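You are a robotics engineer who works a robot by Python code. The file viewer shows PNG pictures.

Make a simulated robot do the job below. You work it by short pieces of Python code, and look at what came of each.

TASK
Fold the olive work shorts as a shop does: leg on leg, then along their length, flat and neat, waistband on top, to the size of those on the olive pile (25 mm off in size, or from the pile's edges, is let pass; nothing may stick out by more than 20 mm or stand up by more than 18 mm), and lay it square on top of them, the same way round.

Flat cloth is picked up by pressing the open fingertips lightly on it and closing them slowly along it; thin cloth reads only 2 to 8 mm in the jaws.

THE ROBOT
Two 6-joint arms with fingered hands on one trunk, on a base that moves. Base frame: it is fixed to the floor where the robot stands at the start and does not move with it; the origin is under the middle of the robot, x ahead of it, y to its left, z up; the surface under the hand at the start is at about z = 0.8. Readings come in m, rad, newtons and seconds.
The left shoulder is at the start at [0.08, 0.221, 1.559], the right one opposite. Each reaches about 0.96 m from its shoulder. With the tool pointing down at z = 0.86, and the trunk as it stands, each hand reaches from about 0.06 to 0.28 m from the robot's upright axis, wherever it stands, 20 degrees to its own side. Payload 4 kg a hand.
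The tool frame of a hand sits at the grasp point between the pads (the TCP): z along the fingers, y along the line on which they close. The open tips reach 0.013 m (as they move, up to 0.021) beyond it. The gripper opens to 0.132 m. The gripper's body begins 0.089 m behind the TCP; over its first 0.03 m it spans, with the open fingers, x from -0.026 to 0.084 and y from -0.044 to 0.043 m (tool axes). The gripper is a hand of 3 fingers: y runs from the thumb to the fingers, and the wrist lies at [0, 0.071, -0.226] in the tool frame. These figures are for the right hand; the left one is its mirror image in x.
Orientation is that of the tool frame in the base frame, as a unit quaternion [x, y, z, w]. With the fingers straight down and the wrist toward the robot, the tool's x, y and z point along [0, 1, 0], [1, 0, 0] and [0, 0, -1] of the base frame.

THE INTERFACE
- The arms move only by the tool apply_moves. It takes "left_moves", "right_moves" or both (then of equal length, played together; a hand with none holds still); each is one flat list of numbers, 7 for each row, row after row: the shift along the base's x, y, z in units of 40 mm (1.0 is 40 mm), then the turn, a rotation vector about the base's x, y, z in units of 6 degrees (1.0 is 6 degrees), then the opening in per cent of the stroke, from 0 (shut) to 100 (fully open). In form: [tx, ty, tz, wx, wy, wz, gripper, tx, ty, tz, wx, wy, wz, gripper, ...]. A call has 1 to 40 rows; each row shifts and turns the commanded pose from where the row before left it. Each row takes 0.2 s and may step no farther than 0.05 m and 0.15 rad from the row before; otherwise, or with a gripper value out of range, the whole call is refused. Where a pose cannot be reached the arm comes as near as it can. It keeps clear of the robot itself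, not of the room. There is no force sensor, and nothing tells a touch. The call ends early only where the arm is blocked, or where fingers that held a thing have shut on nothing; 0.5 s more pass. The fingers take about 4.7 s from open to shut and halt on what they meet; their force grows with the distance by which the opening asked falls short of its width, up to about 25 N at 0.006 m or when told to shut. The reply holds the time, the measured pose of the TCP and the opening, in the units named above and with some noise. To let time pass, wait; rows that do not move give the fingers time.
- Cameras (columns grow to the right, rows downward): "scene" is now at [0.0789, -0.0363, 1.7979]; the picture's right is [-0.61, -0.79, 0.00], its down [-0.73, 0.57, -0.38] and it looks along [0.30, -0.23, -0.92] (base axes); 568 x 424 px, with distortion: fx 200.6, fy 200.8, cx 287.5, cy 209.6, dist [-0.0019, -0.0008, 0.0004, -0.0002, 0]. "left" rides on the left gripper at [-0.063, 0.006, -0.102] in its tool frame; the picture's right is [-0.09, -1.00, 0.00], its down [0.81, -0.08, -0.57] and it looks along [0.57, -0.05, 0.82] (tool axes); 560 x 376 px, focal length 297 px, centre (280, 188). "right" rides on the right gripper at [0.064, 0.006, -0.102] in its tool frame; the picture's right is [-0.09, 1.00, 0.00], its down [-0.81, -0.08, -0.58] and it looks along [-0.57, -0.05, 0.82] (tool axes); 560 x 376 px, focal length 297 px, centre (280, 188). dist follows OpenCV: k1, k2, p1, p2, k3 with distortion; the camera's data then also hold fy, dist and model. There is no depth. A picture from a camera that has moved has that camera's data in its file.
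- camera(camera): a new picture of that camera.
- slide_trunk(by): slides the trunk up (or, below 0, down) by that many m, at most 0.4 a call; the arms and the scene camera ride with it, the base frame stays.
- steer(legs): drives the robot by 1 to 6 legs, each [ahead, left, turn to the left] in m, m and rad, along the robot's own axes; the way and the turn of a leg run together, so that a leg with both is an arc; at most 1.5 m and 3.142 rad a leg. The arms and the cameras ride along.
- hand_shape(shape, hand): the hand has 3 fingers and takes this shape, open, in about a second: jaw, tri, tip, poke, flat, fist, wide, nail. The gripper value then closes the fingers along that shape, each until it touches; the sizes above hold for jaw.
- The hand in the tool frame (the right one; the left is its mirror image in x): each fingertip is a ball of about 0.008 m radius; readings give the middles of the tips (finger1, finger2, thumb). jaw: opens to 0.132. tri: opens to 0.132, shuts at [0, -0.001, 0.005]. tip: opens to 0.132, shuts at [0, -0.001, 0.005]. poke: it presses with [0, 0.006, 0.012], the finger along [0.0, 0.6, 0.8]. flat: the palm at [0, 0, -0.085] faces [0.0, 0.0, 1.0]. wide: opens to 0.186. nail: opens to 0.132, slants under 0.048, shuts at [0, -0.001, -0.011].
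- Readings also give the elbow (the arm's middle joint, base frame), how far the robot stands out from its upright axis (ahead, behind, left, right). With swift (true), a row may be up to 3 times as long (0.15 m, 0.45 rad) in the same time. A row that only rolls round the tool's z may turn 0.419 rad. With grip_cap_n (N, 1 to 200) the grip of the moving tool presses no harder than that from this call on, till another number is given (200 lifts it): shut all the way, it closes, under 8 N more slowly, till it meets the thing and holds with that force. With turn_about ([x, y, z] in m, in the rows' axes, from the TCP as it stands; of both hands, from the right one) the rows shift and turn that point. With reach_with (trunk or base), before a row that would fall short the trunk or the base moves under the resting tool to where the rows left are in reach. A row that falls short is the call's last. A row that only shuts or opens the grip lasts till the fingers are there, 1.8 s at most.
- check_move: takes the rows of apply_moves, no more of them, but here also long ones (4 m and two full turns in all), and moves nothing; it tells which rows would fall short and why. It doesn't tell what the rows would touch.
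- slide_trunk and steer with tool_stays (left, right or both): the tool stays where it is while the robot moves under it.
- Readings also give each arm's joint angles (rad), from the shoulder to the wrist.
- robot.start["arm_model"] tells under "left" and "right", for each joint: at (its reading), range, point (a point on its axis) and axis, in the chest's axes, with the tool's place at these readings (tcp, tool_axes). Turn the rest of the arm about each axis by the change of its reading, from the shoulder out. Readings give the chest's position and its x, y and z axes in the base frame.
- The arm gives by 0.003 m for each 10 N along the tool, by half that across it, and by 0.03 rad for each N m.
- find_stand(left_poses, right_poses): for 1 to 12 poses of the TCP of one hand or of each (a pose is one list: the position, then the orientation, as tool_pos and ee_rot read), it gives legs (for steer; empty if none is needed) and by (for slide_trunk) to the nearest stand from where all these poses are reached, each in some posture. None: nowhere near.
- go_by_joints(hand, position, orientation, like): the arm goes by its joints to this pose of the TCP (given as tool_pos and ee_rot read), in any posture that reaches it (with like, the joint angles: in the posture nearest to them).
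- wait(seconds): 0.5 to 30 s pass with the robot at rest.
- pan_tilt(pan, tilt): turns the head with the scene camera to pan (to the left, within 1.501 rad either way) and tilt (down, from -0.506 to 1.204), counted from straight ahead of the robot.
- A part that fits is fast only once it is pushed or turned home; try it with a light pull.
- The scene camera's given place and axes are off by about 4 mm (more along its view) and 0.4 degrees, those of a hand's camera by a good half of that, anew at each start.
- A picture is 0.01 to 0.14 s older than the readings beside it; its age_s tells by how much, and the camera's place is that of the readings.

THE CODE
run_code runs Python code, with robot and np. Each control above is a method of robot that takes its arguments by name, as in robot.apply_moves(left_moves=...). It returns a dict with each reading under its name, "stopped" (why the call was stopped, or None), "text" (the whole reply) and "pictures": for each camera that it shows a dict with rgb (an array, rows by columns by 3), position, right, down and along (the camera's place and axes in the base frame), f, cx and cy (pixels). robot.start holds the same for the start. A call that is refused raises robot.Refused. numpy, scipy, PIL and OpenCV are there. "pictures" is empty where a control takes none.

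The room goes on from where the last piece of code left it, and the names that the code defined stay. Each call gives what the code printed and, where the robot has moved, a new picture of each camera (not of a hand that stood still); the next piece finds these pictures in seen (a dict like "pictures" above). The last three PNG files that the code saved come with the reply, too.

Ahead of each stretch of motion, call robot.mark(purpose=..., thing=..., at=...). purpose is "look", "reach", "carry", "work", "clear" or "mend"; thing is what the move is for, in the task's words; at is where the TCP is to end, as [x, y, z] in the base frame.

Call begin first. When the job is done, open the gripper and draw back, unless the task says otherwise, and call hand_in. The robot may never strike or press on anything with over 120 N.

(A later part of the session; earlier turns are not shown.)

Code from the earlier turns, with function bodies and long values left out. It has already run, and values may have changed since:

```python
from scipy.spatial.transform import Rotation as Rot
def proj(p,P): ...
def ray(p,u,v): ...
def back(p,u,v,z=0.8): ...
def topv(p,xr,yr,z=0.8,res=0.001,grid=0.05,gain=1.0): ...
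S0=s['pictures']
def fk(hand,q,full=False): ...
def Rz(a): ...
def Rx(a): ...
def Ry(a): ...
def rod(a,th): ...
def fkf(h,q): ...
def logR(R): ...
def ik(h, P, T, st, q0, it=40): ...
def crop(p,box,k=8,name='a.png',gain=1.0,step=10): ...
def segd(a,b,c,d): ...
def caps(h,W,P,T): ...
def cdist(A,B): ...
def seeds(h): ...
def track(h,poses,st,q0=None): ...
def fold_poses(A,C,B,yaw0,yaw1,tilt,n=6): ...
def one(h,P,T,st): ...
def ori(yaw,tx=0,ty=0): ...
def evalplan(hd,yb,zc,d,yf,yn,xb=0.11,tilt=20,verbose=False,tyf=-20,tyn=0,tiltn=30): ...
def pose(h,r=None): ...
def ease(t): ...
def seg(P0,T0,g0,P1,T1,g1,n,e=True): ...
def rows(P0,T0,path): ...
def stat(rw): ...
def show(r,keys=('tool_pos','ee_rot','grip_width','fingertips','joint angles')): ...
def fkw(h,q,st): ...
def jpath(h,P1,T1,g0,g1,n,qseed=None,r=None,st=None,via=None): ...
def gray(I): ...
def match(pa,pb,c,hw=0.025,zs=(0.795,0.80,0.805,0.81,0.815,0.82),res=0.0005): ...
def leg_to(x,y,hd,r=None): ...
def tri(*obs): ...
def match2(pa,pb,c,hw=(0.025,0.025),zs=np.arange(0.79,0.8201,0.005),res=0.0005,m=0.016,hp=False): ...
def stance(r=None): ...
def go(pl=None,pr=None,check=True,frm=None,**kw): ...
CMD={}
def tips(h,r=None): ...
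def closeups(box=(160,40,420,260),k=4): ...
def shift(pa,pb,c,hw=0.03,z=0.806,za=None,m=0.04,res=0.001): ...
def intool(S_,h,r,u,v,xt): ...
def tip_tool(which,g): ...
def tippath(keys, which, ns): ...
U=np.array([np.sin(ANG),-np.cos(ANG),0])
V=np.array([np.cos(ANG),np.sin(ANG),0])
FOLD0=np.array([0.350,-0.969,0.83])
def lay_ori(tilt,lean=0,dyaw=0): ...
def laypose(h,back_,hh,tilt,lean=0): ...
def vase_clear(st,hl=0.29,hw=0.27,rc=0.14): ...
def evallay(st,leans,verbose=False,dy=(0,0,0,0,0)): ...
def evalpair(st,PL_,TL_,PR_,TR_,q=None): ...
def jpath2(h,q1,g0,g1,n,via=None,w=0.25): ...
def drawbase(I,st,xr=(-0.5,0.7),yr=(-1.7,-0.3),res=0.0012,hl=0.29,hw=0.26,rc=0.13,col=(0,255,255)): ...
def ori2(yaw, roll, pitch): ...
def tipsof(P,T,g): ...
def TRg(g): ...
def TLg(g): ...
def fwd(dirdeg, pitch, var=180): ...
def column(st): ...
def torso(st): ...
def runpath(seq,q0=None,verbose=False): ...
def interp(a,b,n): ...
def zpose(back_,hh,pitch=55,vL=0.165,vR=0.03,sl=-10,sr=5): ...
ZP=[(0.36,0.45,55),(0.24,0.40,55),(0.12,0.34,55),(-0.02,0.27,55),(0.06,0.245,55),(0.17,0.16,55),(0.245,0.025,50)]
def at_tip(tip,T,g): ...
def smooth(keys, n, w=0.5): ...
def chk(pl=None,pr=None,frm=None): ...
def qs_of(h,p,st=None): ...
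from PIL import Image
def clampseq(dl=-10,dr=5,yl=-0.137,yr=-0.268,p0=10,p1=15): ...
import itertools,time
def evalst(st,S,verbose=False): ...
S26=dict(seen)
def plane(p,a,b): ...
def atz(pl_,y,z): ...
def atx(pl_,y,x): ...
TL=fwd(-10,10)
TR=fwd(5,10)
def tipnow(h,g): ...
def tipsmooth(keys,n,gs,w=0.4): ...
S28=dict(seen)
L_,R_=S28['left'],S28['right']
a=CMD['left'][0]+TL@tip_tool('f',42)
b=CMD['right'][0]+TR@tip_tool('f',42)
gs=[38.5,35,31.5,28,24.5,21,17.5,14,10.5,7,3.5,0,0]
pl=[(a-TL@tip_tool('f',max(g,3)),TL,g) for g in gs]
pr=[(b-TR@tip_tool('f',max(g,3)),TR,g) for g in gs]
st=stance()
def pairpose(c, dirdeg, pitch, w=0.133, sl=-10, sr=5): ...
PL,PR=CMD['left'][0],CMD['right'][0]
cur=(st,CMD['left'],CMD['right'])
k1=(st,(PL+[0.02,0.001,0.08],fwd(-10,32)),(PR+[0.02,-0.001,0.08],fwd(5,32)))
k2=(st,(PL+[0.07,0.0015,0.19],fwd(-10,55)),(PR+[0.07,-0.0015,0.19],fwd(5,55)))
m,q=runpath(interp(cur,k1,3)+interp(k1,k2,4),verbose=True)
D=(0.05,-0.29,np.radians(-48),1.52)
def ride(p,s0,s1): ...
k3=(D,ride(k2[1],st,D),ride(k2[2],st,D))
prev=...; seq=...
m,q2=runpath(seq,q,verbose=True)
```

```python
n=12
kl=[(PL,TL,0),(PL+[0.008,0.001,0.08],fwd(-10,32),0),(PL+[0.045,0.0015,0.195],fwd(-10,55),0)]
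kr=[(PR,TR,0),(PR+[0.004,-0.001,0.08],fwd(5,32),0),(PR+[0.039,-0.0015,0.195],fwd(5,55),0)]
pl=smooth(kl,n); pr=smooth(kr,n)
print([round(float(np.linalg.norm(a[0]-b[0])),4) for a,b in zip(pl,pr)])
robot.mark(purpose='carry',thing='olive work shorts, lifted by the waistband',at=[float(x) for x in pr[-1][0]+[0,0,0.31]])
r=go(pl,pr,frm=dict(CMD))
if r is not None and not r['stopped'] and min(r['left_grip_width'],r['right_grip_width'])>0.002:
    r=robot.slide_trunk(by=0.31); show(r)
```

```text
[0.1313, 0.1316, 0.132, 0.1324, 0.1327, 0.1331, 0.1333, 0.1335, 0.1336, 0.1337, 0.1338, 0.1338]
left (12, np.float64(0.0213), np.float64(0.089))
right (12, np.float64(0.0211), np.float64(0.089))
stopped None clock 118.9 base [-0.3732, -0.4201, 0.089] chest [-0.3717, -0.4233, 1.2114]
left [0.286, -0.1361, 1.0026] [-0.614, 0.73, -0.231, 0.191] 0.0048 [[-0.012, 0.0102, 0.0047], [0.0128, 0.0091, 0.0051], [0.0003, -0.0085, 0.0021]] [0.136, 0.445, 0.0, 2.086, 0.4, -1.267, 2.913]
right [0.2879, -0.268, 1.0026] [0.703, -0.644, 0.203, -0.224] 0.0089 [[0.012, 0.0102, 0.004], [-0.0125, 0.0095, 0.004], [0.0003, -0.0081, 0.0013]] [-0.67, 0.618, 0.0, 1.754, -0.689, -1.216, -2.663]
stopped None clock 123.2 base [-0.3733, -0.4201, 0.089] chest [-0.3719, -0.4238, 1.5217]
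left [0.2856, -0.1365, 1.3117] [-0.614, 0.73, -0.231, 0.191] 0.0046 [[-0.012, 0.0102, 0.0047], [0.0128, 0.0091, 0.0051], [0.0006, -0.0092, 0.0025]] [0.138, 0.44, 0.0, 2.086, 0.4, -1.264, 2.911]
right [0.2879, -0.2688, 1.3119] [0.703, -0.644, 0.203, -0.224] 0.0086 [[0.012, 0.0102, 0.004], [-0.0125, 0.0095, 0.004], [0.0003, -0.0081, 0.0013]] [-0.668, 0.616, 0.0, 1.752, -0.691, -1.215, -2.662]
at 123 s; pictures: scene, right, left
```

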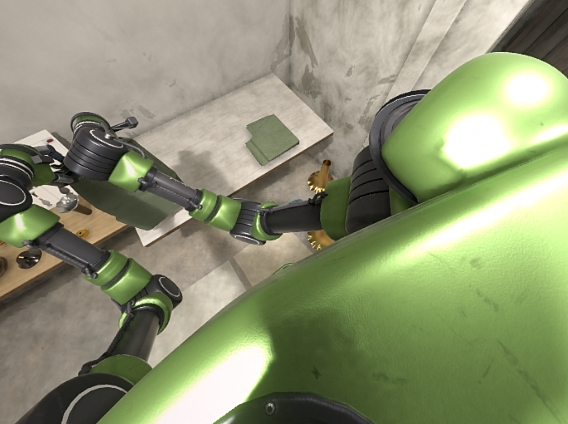

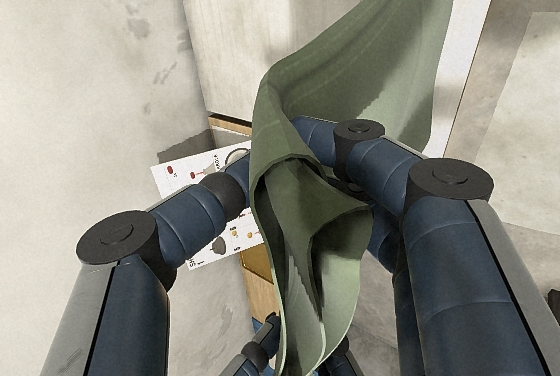

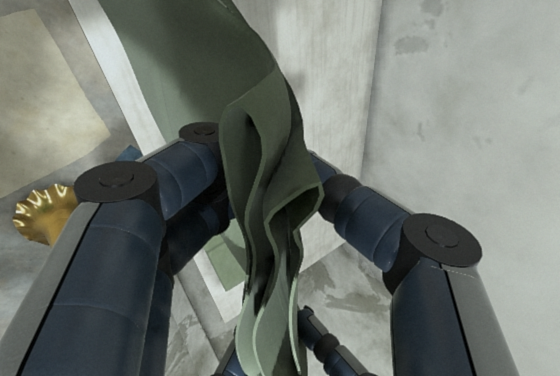

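```python
S30=dict(seen)
crop(S30['scene'],(30,100,230,260),5,'/tmp/a.png',1.5,10)
crop(S30['left'],(40,0,320,200),4,'/tmp/b.png',1.6,20)
crop(S30['right'],(240,0,520,200),4,'/tmp/c.png',1.3,20)
for k in S30: print(k,S30[k]['position'])
```

```text
scene [-0.2929 -0.453   1.759 ]
right [ 0.2303 -0.3379  1.3924]
left [ 0.2337 -0.063   1.3911]
at 123 s; pictures: a.png, b.png, c.png
```

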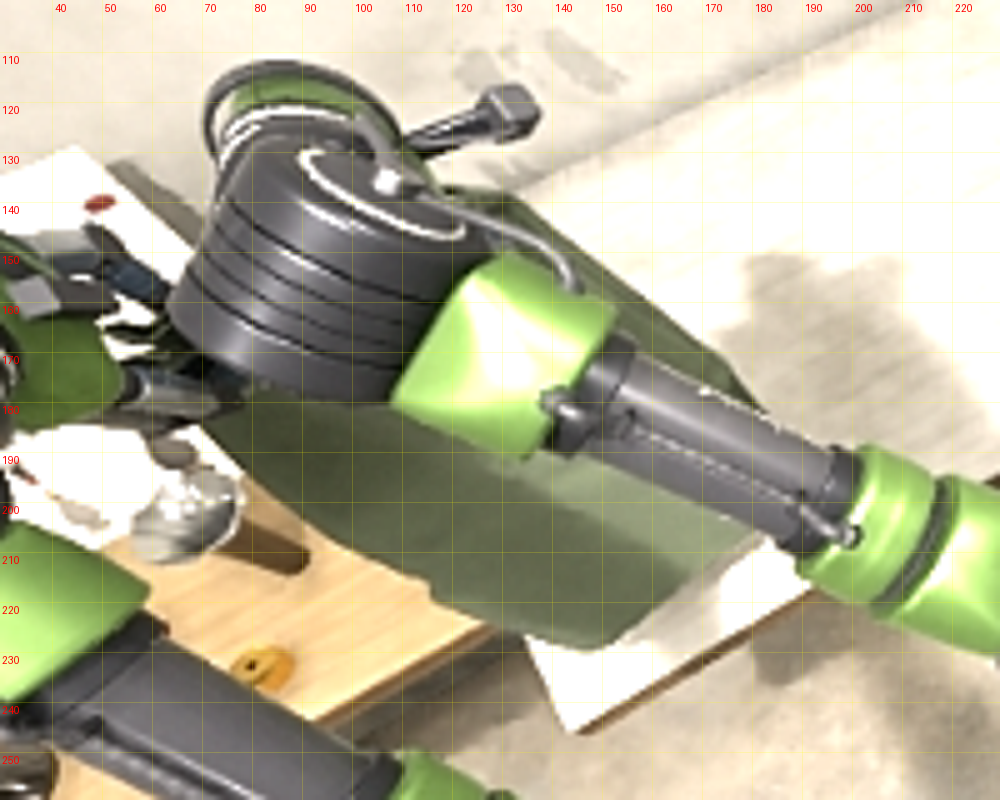

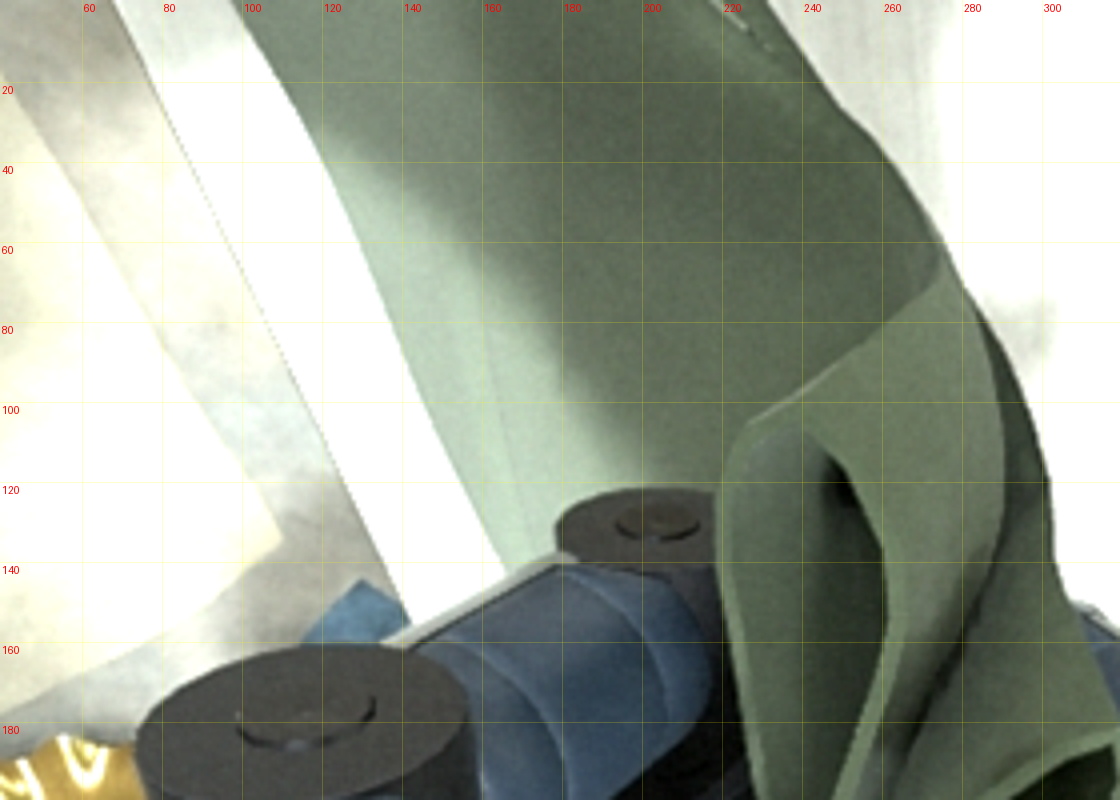

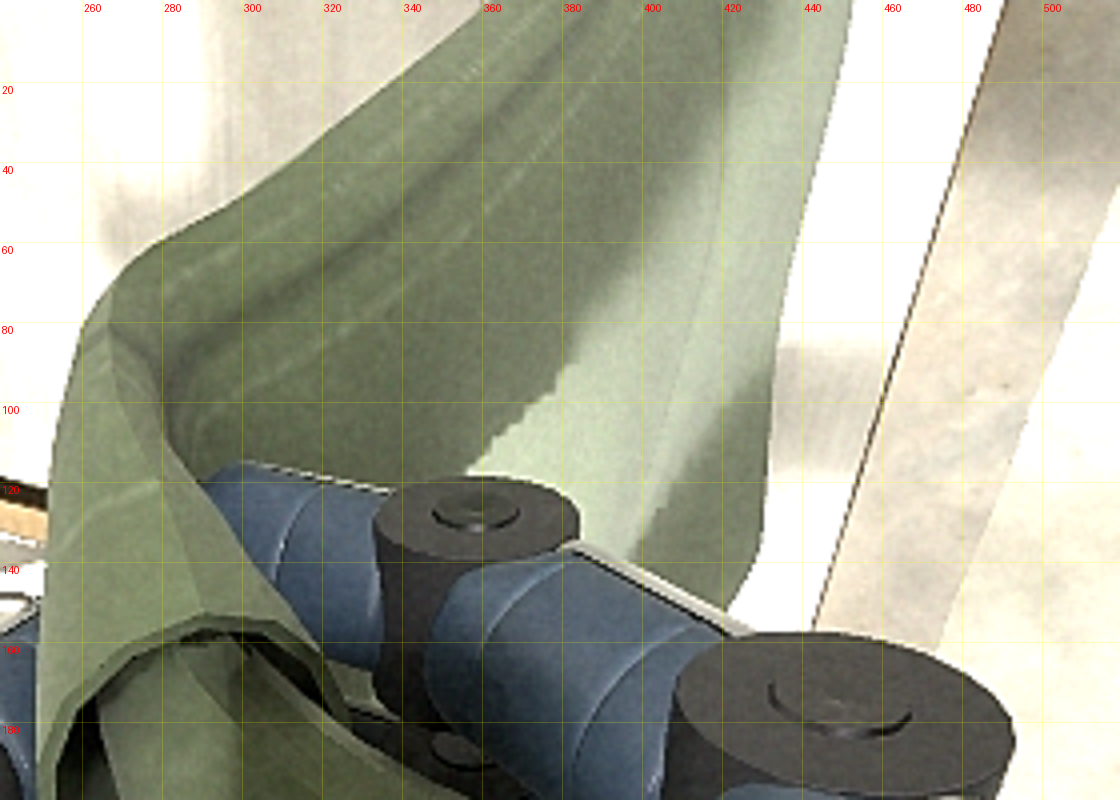

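```python
ps=plane(S30['scene'],(160,223),(182,207)); pl_=plane(S30['left'],(122,42),(165,140)); pr_=plane(S30['right'],(450,10),(434,80))
def inter(p1,p2,y):
    A=np.array([p1[0],p2[0],[0,1,0]]); return np.round(np.linalg.solve(A,[p1[1],p2[1],y]),3)
for y in(-0.08,-0.15,-0.25): print(inter(ps,pl_,y),inter(ps,pr_,y))
for uv in [(148,229),(135,226),(116,219),(115,215),(92,205),(70,186)]:
    d=ray(S30['scene'],*uv); o=np.array(S30['scene']['position']); print(uv,[np.round(o+d*(x-o[0])/d[0],3).tolist() for x in(0.29,0.31,0.33)])
for uv in [(183,182),(174,170),(133,139)]:
    d=ray(S30['scene'],*uv); o=np.array(S30['scene']['position']); print(uv,[np.round(o+d*(x-o[0])/d[0],3).tolist() for x in(0.29,0.31,0.33)])
```

```text
[ 0.305 -0.08   0.829] [ 0.306 -0.08   0.828]
[ 0.309 -0.15   0.842] [ 0.308 -0.15   0.843]
[ 0.313 -0.25   0.86 ] [ 0.31  -0.25   0.864]
(148, 229) [[0.29, -0.057, 0.862], [0.31, -0.043, 0.831], [0.33, -0.03, 0.8]]
(135, 226) [[0.29, -0.044, 0.93], [0.31, -0.03, 0.901], [0.33, -0.016, 0.873]]
(116, 219) [[0.29, -0.038, 1.027], [0.31, -0.024, 1.002], [0.33, -0.01, 0.977]]
(115, 215) [[0.29, -0.053, 1.05], [0.31, -0.039, 1.026], [0.33, -0.025, 1.002]]
(92, 205) [[0.29, -0.051, 1.146], [0.31, -0.038, 1.125], [0.33, -0.024, 1.104]]
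(70, 186) [[0.29, -0.079, 1.249], [0.31, -0.066, 1.231], [0.33, -0.053, 1.214]]
(183, 182) [[0.29, -0.322, 1.044], [0.31, -0.317, 1.019], [0.33, -0.313, 0.995]]
(174, 170) [[0.29, -0.328, 1.126], [0.31, -0.324, 1.104], [0.33, -0.319, 1.082]]
(133, 139) [[0.29, -0.302, 1.305], [0.31, -0.297, 1.289], [0.33, -0.292, 1.274]]
at 123 s; pictures: none, as the robot has not moved
```

```python
p=S28['scene']
for n_,uv in [('low hem outer',(66.5,143)),('top hem outer',(69,136)),('hem inner',(138,114.5)),('crotch',(152,140)),('crotch2',(155,142)),('side',(76,165)),('side',(88,183)),('side',(100,199)),('cf',(162,163)),('cf',(169,180))]:
    print(n_,np.round(back(p,*uv,0.806),3))
I=topv(S28['scene'],(0.15,0.75),(-0.40,0.08),0.806,0.0006,0.05,1.1)
try:
    I.save('/tmp/a.png')
except Exception as e: print(type(I),e)
I=topv(S26['scene'],(0.25,0.75),(-1.05,-0.6),0.828,0.0005,0.05,1.1); I.save('/tmp/b.png')
```

```text
low hem outer [ 0.66  -0.007  0.806]
top hem outer [ 0.693 -0.023  0.806]
hem inner [ 0.655 -0.298  0.806]
crotch [ 0.485 -0.303  0.806]
crotch2 [ 0.468 -0.31   0.806]
side [ 0.526 -0.018  0.806]
side [ 0.418 -0.039  0.806]
side [ 0.326 -0.061  0.806]
cf [ 0.354 -0.299  0.806]
cf [ 0.267 -0.295  0.806]
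at 123 s; pictures: a.png, b.png
```

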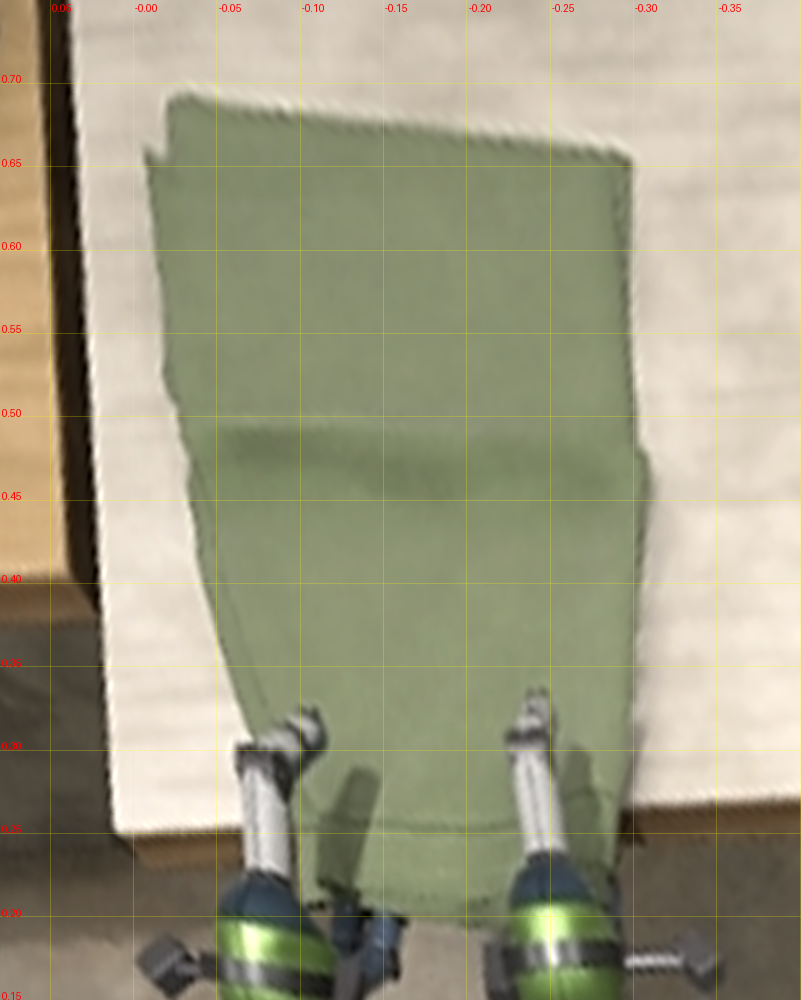

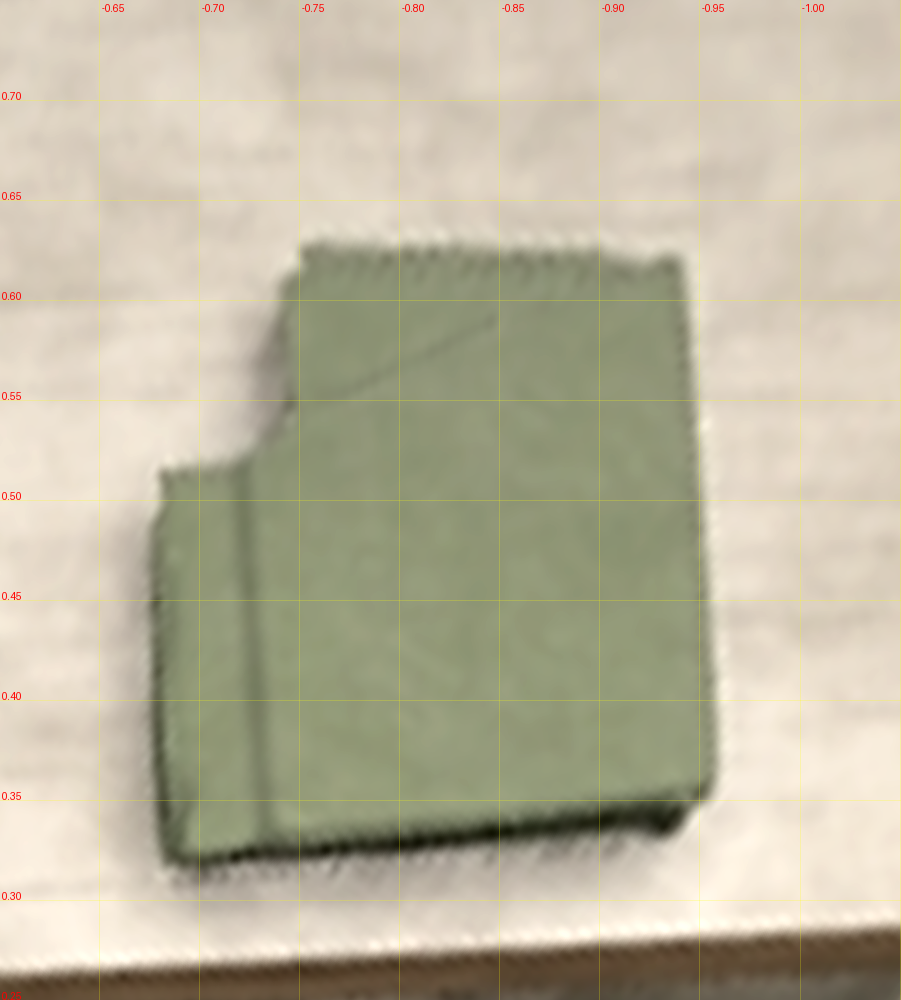

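```python
for k in range(0,31):
    s=globals().get('S%d'%k)
    if s: print(k,{c:np.round(s[c]['position'],3).tolist() for c in s})
I=topv(S0['scene'],(0.25,1.0),(-1.1,0.1),0.803,0.001,0.05,1.1); I.save('/tmp/a.png')
```

```text
0 {'scene': [0.079, -0.036, 1.798], 'right': [0.606, -0.158, 1.047], 'left': [0.57, -0.118, 1.089]}
1 {'scene': [0.078, -0.036, 1.798], 'right': [0.667, -0.292, 1.291], 'left': [0.407, -0.069, 1.254]}
2 {'scene': [0.194, -0.476, 1.798], 'right': [0.822, -0.51, 1.291], 'left': [0.501, -0.389, 1.255]}
3 {'scene': [0.193, -0.475, 1.567], 'right': [0.822, -0.511, 1.062], 'left': [0.501, -0.39, 1.026]}
4 {'scene': [0.193, -0.476, 1.568], 'right': [0.913, -0.603, 0.946], 'left': [0.469, -0.488, 0.945]}
5 {'scene': [0.193, -0.476, 1.568], 'right': [0.913, -0.613, 0.919], 'left': [0.469, -0.499, 0.918]}
6 {'scene': [0.192, -0.475, 1.568], 'right': [0.912, -0.612, 0.916], 'left': [0.469, -0.498, 0.916]}
7 {'scene': [0.183, -0.24, 1.568], 'right': [0.853, -0.206, 1.117], 'left': [0.456, -0.203, 0.98]}
8 {'scene': [0.183, -0.239, 1.568], 'right': [0.857, -0.004, 0.937], 'left': [0.451, -0.122, 0.908]}
9 {'scene': [0.183, -0.239, 1.568], 'right': [0.856, -0.002, 0.944], 'left': [0.45, -0.123, 0.922]}
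10 {'scene': [0.183, -0.239, 1.568], 'right': [0.868, -0.008, 0.926], 'left': [0.449, -0.129, 0.927]}
11 {'scene': [0.182, -0.239, 1.568], 'right': [0.776, -0.136, 1.11], 'left': [0.455, -0.094, 0.925]}
12 {'scene': [0.182, -0.239, 1.568], 'right': [0.776, -0.136, 1.11], 'left': [0.456, -0.076, 0.98]}
13 {'scene': [0.183, -0.24, 1.568], 'right': [0.618, -0.335, 1.002], 'left': [0.656, -0.018, 1.001]}
14 {'scene': [0.142, -0.323, 1.568], 'right': [0.621, -0.319, 1.002], 'left': [0.651, 0.0, 1.0]}
15 {'scene': [0.14, -0.324, 1.568], 'right': [0.627, -0.343, 0.919], 'left': [0.637, -0.012, 0.918]}
16 {'scene': [0.141, -0.323, 1.568], 'right': [0.626, -0.348, 0.943], 'left': [0.636, -0.009, 0.941]}
17 {'scene': [0.139, -0.324, 1.568], 'right': [0.638, -0.362, 0.92], 'left': [0.621, 0.028, 0.911]}
18 {'left': [0.637, 0.032, 0.942]}
19 {'scene': [0.139, -0.324, 1.568], 'right': [0.637, -0.362, 0.92], 'left': [0.645, 0.035, 0.92]}
20 {'scene': [0.14, -0.324, 1.568], 'right': [0.638, -0.362, 0.919], 'left': [0.626, 0.023, 0.911]}
21 {'scene': [-0.043, -0.322, 1.569], 'right': [0.465, -0.363, 0.92], 'left': [0.454, 0.023, 0.911]}
22 {'left': [0.464, -0.016, 0.992], 'right': [0.43, -0.364, 0.991], 'scene': [-0.042, -0.322, 1.569]}
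23 {'scene': [-0.22, -0.447, 1.569], 'right': [0.172, -0.182, 0.99], 'left': [-0.022, 0.108, 0.992]}
24 {'scene': [-0.22, -0.448, 1.449], 'right': [0.172, -0.183, 0.871], 'left': [-0.023, 0.108, 0.873]}
25 {'scene': [-0.296, -0.453, 1.449], 'right': [0.042, -0.118, 0.871], 'left': [-0.2, 0.135, 0.873]}
26 {'scene': [-0.295, -0.453, 1.449], 'right': [0.107, -0.339, 0.798], 'left': [0.106, -0.056, 0.797]}
27 {'scene': [-0.294, -0.453, 1.449], 'right': [0.205, -0.339, 0.808], 'left': [0.203, -0.058, 0.813]}
28 {'scene': [-0.295, -0.453, 1.449], 'right': [0.156, -0.339, 0.847], 'left': [0.154, -0.058, 0.845]}
29 {'scene': [-0.295, -0.453, 1.449], 'right': [0.152, -0.339, 0.821], 'left': [0.15, -0.057, 0.82]}
30 {'scene': [-0.293, -0.453, 1.759], 'right': [0.23, -0.338, 1.392], 'left': [0.234, -0.063, 1.391]}
at 123 s; pictures: a.png
```

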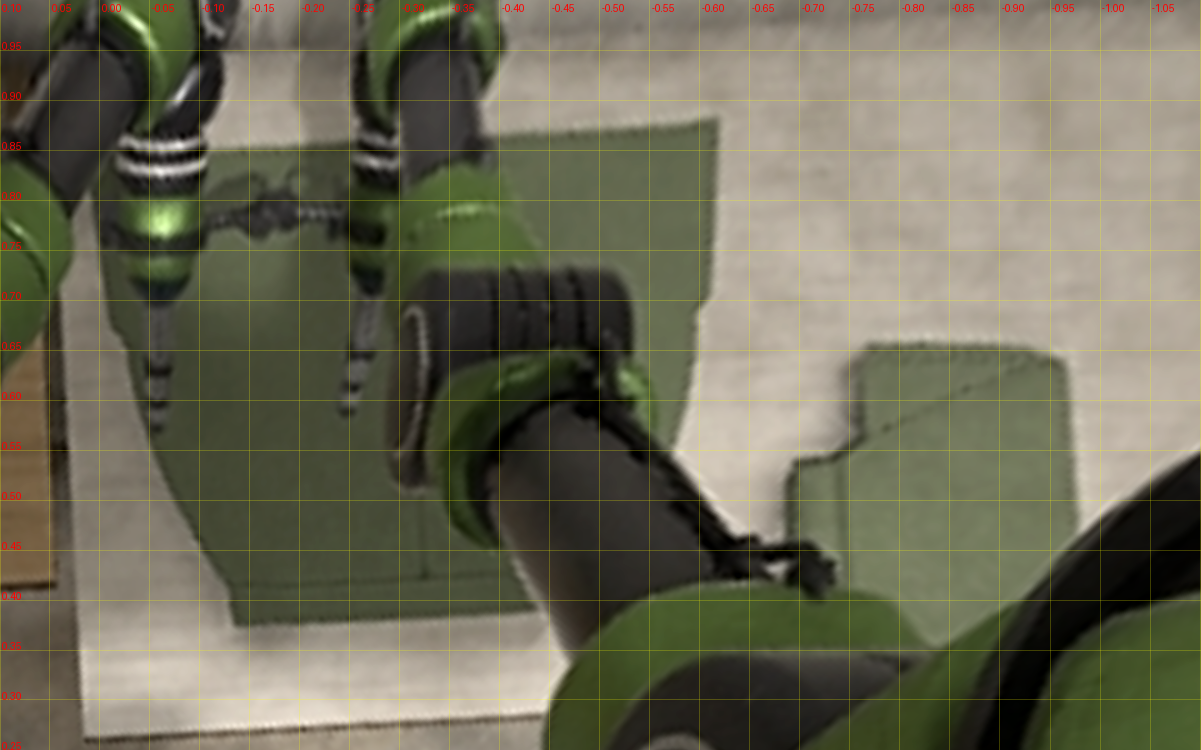

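```python
print(U,V,FOLD0)
Z=np.array([0,0,1.0])
def zp2(back_,hh,tilt=10,pitch=55,vR=0.03,w=0.133,sl=-10,sr=5,roll=0.5,yaw=0):
    # right TCP at (back_, vR, hh); the left one w along the tilted, yawed line
    Ry_=Rz(np.radians(yaw)); Uu=Ry_@U; Vv=Ry_@V
    o=FOLD0-U*back_+V*vR+Z*hh; t=np.radians(tilt)
    Rr=Rot.from_rotvec(Uu*t*roll).as_matrix()
    return (o+w*(Vv*np.cos(t)+Z*np.sin(t)),Rr@fwd(-85.8+yaw+sl,pitch)),(o,Rr@fwd(-85.8+yaw+sr,pitch))
print(np.round(Rot.from_rotvec(U*0.17).as_matrix()@V,2))
WP=[(0.27,0.50,10),(0.24,0.44,10),(0.14,0.39,10),(0.03,0.28,10),(0.08,0.235,8),(0.16,0.155,4),(0.235,0.025,0)]
POI={'hi':(0.19,0.03),'hm':(0.19,0.17),'ho':(0.19,0.31),'wn':(0.27,0),'wf':(0.27,0.19),'fn':(0,0),'ff':(0,0.27)}
def visi(st,q0,WP,**kw):
    cam=np.array([st[0],st[1],st[3]])+Rz(st[2])@np.array([0.079,-0.036,0.238]); q=dict(q0); out=[]; mg=9; el=9;q1=9
    for w_ in WP:
        C=[]
        for h,(P,T) in zip(('left','right'),zp2(*w_,**kw)):
            qq,e,W,m=ik(h,P,T,st,q[h],80)
            if e>2e-3: return 'fail %s %s %s'%(h,w_,np.round(qq,2))
            q[h]=qq; mg=min(mg,m); el=min(el,qq[3]); q1=min(q1,qq[1]); C+=caps(h,W,P,T)
        s=''
        for k,(b_,v_) in POI.items():
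            X=FOLD0-U*b_+V*v_
            s+=('+' if cdist([(cam,X,0.0)],C)>-0.005 else '.')
        out.append(s)
    return ' '.join(out)+' mg %.2f el %.2f q1 %.2f'%(mg,el,q1)
q0={'left':np.array([0.04,0.2,0,2.29,0.85,-1.4,2.65]),'right':np.array([-0.93,0.28,0,2.17,-1.35,-1.73,-2.44])}
for x,y,hd,cz in itertools.product([0.0,0.05,0.1],[-0.25,-0.29,-0.35],[-40,-48,-58],[1.52]):
    st_=(x,y,np.radians(hd),cz); print(x,y,hd,cz,visi(st_,q0,WP),vase_clear(st_))
```

```text
[ 0.0732382  -0.99731448  0.        ] [0.99731448 0.0732382  0.        ] [ 0.35  -0.969  0.83 ]
[0.98 0.07 0.17]
0.0 -0.25 -40 1.52 fail left (0.03, 0.28, 10) [-0.4   1.13  0.    0.21  1.42 -0.53  1.5 ] (0.278, 0.338)
0.0 -0.25 -48 1.52 +++.+++ .++.+++ .++++++ +++++++ +++++++ ..+.+++ +++++++ mg 0.31 el 0.63 q1 0.25 (0.27, 0.337)
0.0 -0.25 -58 1.52 +++.+++ +++.+++ .++++++ +++++++ +++++++ ..+.+++ +++++++ mg 0.28 el 0.49 q1 0.28 (0.267, 0.33)
0.0 -0.29 -40 1.52 +++.+++ .++.+++ .++++++ +++++++ +++++++ ..+..++ +++++++ mg 0.31 el 0.62 q1 0.13 (0.239, 0.338)
0.0 -0.29 -48 1.52 +++.+++ +++.+++ .++++++ +++++++ +++++++ ..+..++ +++++++ mg 0.29 el 0.84 q1 0.22 (0.231, 0.337)
0.0 -0.29 -58 1.52 +++.+++ +++.+++ .++++++ +++++++ +++++++ +.+..++ +++++++ mg 0.26 el 0.58 q1 0.18 (0.228, 0.33)
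0.0 -0.35 -40 1.52 +++.+++ +++.++. ..+++++ +++++++ +++++++ +.+..++ +++++++ mg 0.24 el 0.91 q1 0.09 (0.181, 0.338)
0.0 -0.35 -48 1.52 +++.+++ +++.+++ ..+++++ +++++++ +++++++ +.+..++ +++++++ mg 0.27 el 0.87 q1 0.16 (0.172, 0.337)
0.0 -0.35 -58 1.52 +++++++ +++.+++ ..+++++ +++++++ +++++++ +.+..++ +++++++ mg 0.18 el 0.63 q1 0.05 (0.168, 0.33)
0.05 -0.25 -40 1.52 +++.++. .++.+++ .++++++ +++++++ +++++++ ..+.+++ +++++++ mg 0.23 el 0.59 q1 0.03 (0.29, 0.388)
0.05 -0.25 -48 1.52 +++.+++ .++.+++ .++++++ +++++++ +++++++ ..+.+++ +++++++ mg 0.24 el 0.84 q1 0.12 (0.281, 0.387)
0.05 -0.25 -58 1.52 +++.+++ +++.+++ .++++++ +++++++ +++++++ ..+.+++ +++++++ mg 0.21 el 0.88 q1 0.17 (0.275, 0.38)
0.05 -0.29 -40 1.52 ++..+++ .++.+++ .++++++ +++++++ +++++++ ..+.+++ +++++++ mg 0.23 el 0.84 q1 -0.00 (0.252, 0.388)
0.05 -0.29 -48 1.52 ++..+++ +++.+++ .++++++ +++++++ +++++++ ..+.+++ +++++++ mg 0.22 el 1.00 q1 0.08 (0.242, 0.387)
0.05 -0.29 -58 1.52 ++..+++ +++.+++ .++++++ +++++++ +++++++ ..+.+++ +++++++ mg 0.19 el 0.92 q1 0.08 (0.236, 0.38)
0.05 -0.35 -40 1.52 ++..+++ +++.++. .++++++ +++++++ +++++++ +....++ +++++++ mg 0.22 el 1.07 q1 -0.04 (0.196, 0.388)
0.05 -0.35 -48 1.52 ++..+++ +++.++. .++++++ +++++++ +++++++ +.+..++ +++++++ mg 0.17 el 1.10 q1 0.05 (0.184, 0.387)
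0.05 -0.35 -58 1.52 ++.++++ +++.++. ..+++++ +++++++ +++++++ +.+..++ +++++++ mg 0.06 el 0.95 q1 -0.05 (0.177, 0.38)
0.1 -0.25 -40 1.52 ++..++. .++.++. .++++++ +++++++ +++++++ ....+++ +++.+++ mg 0.08 el 0.79 q1 -0.09 (0.307, 0.438)
0.1 -0.25 -48 1.52 ++..++. .++.++. .++++++ +++++++ +++++++ ....+++ +++++++ mg 0.17 el 0.97 q1 -0.00 (0.295, 0.437)
0.1 -0.25 -58 1.52 ++..++. +++.+++ .++++++ +++++++ +++++++ ....+++ +++++++ mg 0.14 el 1.10 q1 0.09 (0.287, 0.43)
0.1 -0.29 -40 1.52 +...++. +++.++. .++++++ +++++++ +++++++ ....+++ +++++++ mg 0.07 el 0.98 q1 -0.13 (0.27, 0.438)
0.1 -0.29 -48 1.52 +...++. +++.++. .++++++ +++++++ +++++++ ....+++ +++++++ mg 0.16 el 1.12 q1 -0.04 (0.257, 0.437)
0.1 -0.29 -58 1.52 ++..++. +++.+++ .++++++ +++++++ +++++++ ....+++ +++++++ mg 0.10 el 1.13 q1 -0.01 (0.249, 0.43)
0.1 -0.35 -40 1.52 ++...+. ++..++. .++++++ +++++++ +++++++ ....+++ +++++++ mg 0.09 el 1.18 q1 -0.17 (0.215, 0.438)
0.1 -0.35 -48 1.52 ++...+. ++..++. .++++++ +++++++ +++++++ +...+++ +++++++ mg 0.07 el 1.27 q1 -0.09 (0.202, 0.437)
0.1 -0.35 -58 1.52 fail left (0.27, 0.5, 10) [ 0.13  0.31  0.    2.57  0.74 -1.69  2.9 ] (0.192, 0.43)
at 123 s; pictures: none, as the robot has not moved
```

```python
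D=(0.04,-0.30,np.radians(-48),1.5217)
st=stance(); WL,WR=zp2(0.27,0.505,10)
tl,tr=ride(WL,D,st),ride(WR,D,st); print(np.round(tl[0],3),np.round(tr[0],3))
(PL,TLc),(PR,TRc)=pose('left'),pose('right')
n=14; pl=[];pr=[]
c0=(PL+PR)/2; c1=(tl[0]+tr[0])/2; d0=PL-PR; d1=tl[0]-tr[0]
for i in range(1,n+1):
    t=i/n; e=0.25*t+0.75*t*t*(3-2*t); ez=min(1,t*1.8); ez=ez*ez*(3-2*ez)
    c=c0+(c1-c0)*e; c[2]=c0[2]+(c1[2]-c0[2])*ez
    az=np.arctan2(d0[1],d0[0])*(1-e)+np.arctan2(d1[1],d1[0])*e; el=np.radians(10)*ez
    d=0.133*np.array([np.cos(az)*np.cos(el),np.sin(az)*np.cos(el),np.sin(el)])
    f=lambda A,B:Rot.from_rotvec(Rot.from_matrix(B@A.T).as_rotvec()*e).as_matrix()@A
    pl.append((c+d/2,f(TLc,tl[1]),0)); pr.append((c-d/2,f(TRc,tr[1]),0))
print(runpath([(st,a[:2],b[:2]) for a,b in zip(pl,pr)]))
robot.mark(purpose='carry',thing='olive work shorts, to the olive pile',at=[float(x) for x in WR[0]])
r=go(pl,pr)
if r is not None and not r['stopped']:
    lg=leg_to(*D[:3]); print(lg)
    r=robot.steer(legs=[lg]); show(r)
```

```text
[ 0.206 -0.296  1.358] [ 0.136 -0.407  1.335]
({'mL': 0.1, 'mR': 0.31, 'el': 1.77, 'aa': 0.05, 'tor': 0.07, 'sing': 1.23}, {'left': array([-0.04599032,  0.47949038,  0.        ,  2.25546828,  0.72901276,
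       -1.54776513,  2.7758169 ]), 'right': array([-0.82015956,  0.42959206,  0.        ,  2.2121919 , -1.27345254,
       -1.69989573, -2.55882599])})
left (14, np.float64(0.0183), np.float64(0.057))
right (14, np.float64(0.0202), np.float64(0.056))
stopped None clock 127.4 base [-0.3733, -0.4201, 0.089] chest [-0.3722, -0.4243, 1.5215]
left [0.2064, -0.2966, 1.3587] [-0.373, 0.879, -0.254, 0.158] 0.0046 [[-0.012, 0.0102, 0.0047], [0.0128, 0.0091, 0.0051], [0.0006, -0.0092, 0.0025]] [-0.04, 0.469, 0.0, 2.271, 0.728, -1.543, 2.777]
right [0.134, -0.4063, 1.3372] [-0.483, 0.821, -0.238, 0.189] 0.0086 [[0.012, 0.0102, 0.004], [-0.0125, 0.0095, 0.004], [0.0003, -0.0081, 0.0013]] [-0.833, 0.436, 0.0, 2.211, -1.279, -1.709, -2.571]
[0.353259768500497, 0.2725731511961893, -0.9267580409572782]
stopped None clock 131.1 base [0.0438, -0.3111, -0.874] chest [0.0555, -0.3129, 1.5208]
left [0.4803, -0.7133, 1.3588] [0.073, 0.951, -0.299, 0.023] 0.0043 [[-0.012, 0.0102, 0.0047], [0.0128, 0.0091, 0.0051], [0.0006, -0.0092, 0.0025]] [-0.068, 0.469, 0.0, 2.293, 0.7, -1.553, 2.793]
right [0.3486, -0.7173, 1.337] [-0.05, 0.951, -0.298, 0.059] 0.0086 [[0.012, 0.0102, 0.004], [-0.0125, 0.0095, 0.004], [0.0003, -0.0081, 0.0013]] [-0.829, 0.421, 0.0, 2.255, -1.279, -1.712, -2.587]
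at 131 s; pictures: scene, right, left
```

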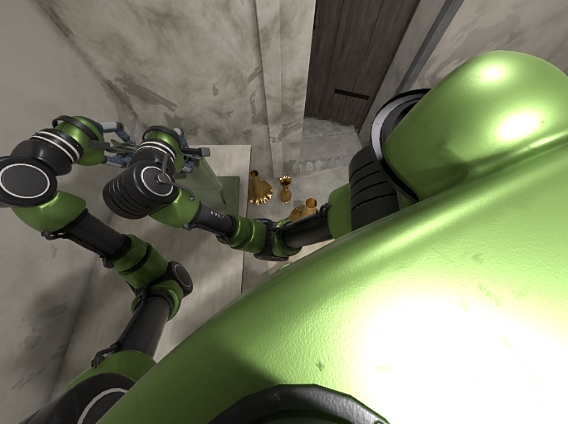

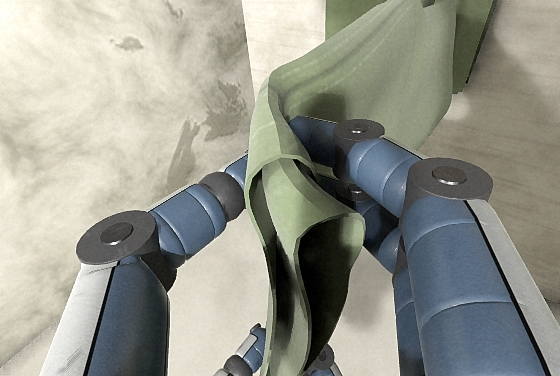

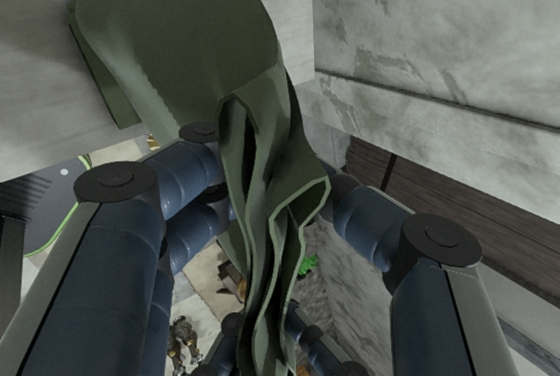

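```python
S31=dict(seen)
def shots():
    P={}
    for c in ['scene','left','right']:
        r=robot.camera(camera=c); P[c]=r['pictures'][c]
    return P
S32=shots()
print([float(np.abs(S31[c]['rgb'].astype(int)-S32[c]['rgb']).mean()) for c in S31])
crop(S32['scene'],(130,110,290,270),6,'/tmp/a.png',1.5,10)
crop(S32['left'],(40,0,320,200),4,'/tmp/b.png',2.0,20)
crop(S32['right'],(240,0,520,200),4,'/tmp/c.png',1.2,20)
```

```text
[1.2378462994950836, 9.013354863221885, 4.018571111955421]
at 135 s; pictures: a.png, b.png, c.png
```

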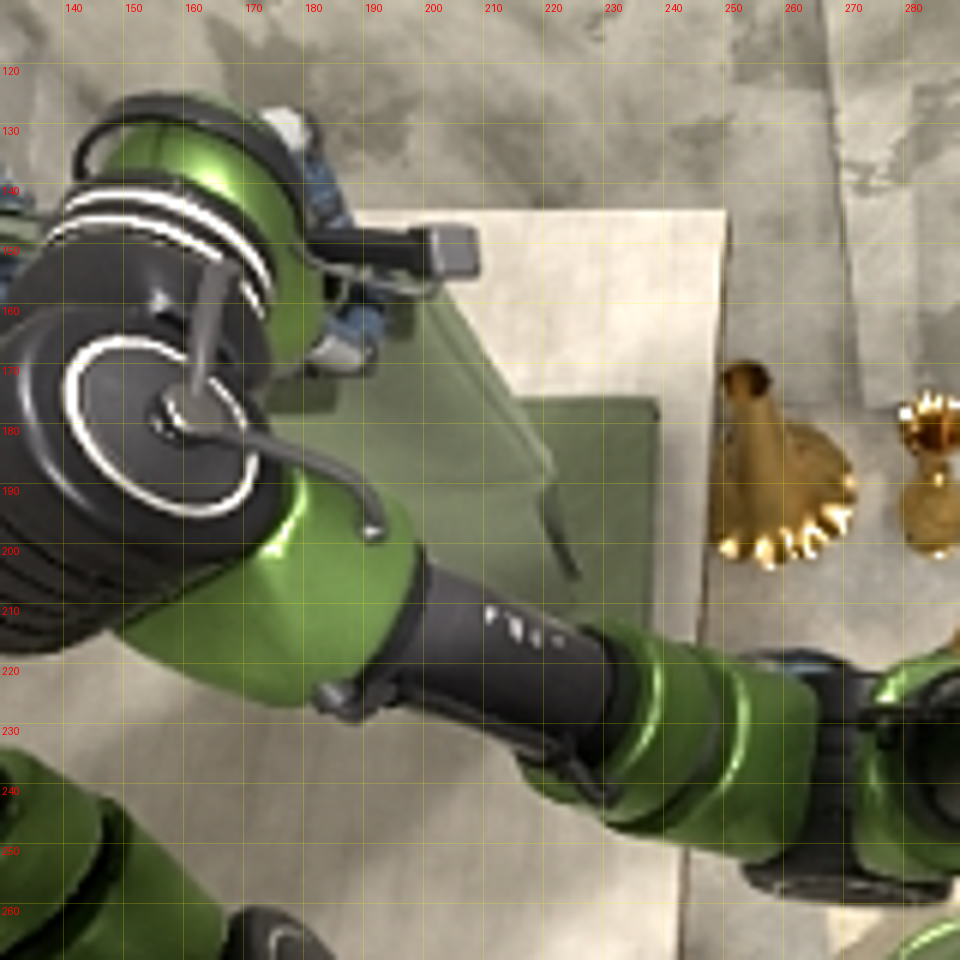

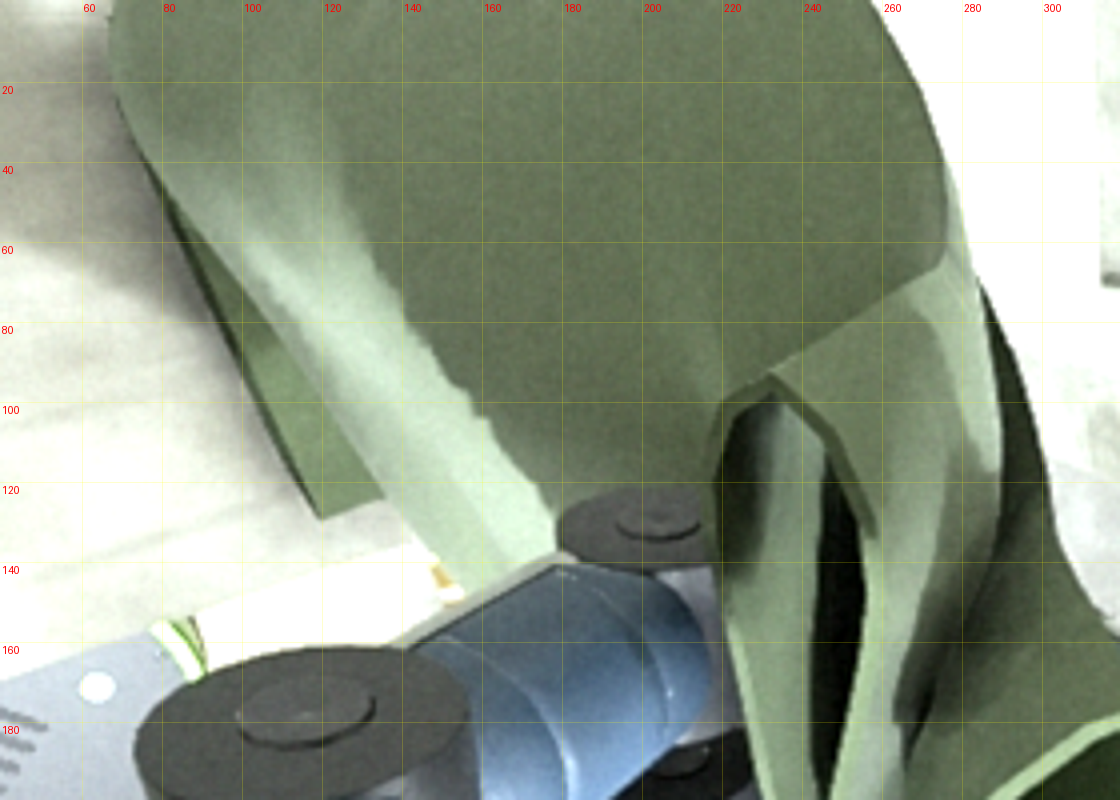

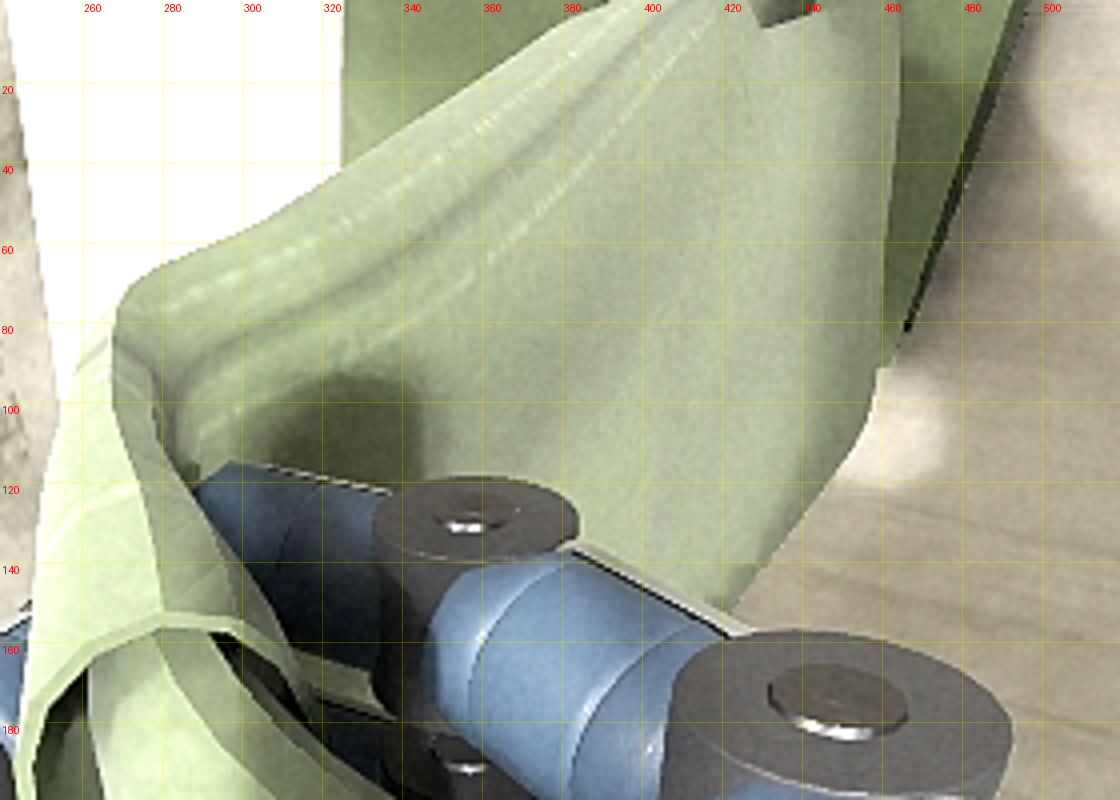

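```python
S33=shots()
print([float(np.abs(S33[c]['rgb'].astype(int)-S32[c]['rgb']).mean()) for c in S31])
def side(ims,name):
    W=sum(i.width for i in ims); H=max(i.height for i in ims); O=Image.new('RGB',(W,H)); x=0
    for i in ims: O.paste(i,(x,0)); x+=i.width
    O.save(name)
side([topv(S33['left'],(0.25,0.75),(-0.9,-0.62),0.89,0.0006,0.05,2.0),topv(S33['right'],(0.25,0.75),(-0.9,-0.62),0.89,0.0006,0.05,1.2),topv(S33['scene'],(0.25,0.75),(-0.9,-0.62),0.89,0.0006,0.05,1.4)],'/tmp/a.png')
side([topv(S33['left'],(0.25,0.75),(-1.0,-0.62),0.83,0.0008,0.05,2.0),topv(S33['right'],(0.25,0.75),(-1.0,-0.62),0.83,0.0008,0.05,1.2),topv(S33['scene'],(0.25,0.75),(-1.0,-0.62),0.83,0.0008,0.05,1.4)],'/tmp/b.png')
for c in S33: print(c,S33[c]['position'])
```

```text
[0.7211721587385951, 14.001445352077, 6.876237968591692]
scene [ 0.0806 -0.3939  1.758 ]
left [ 0.5446 -0.658   1.4431]
right [ 0.2729 -0.6638  1.4118]
at 137 s; pictures: a.png, b.png
```

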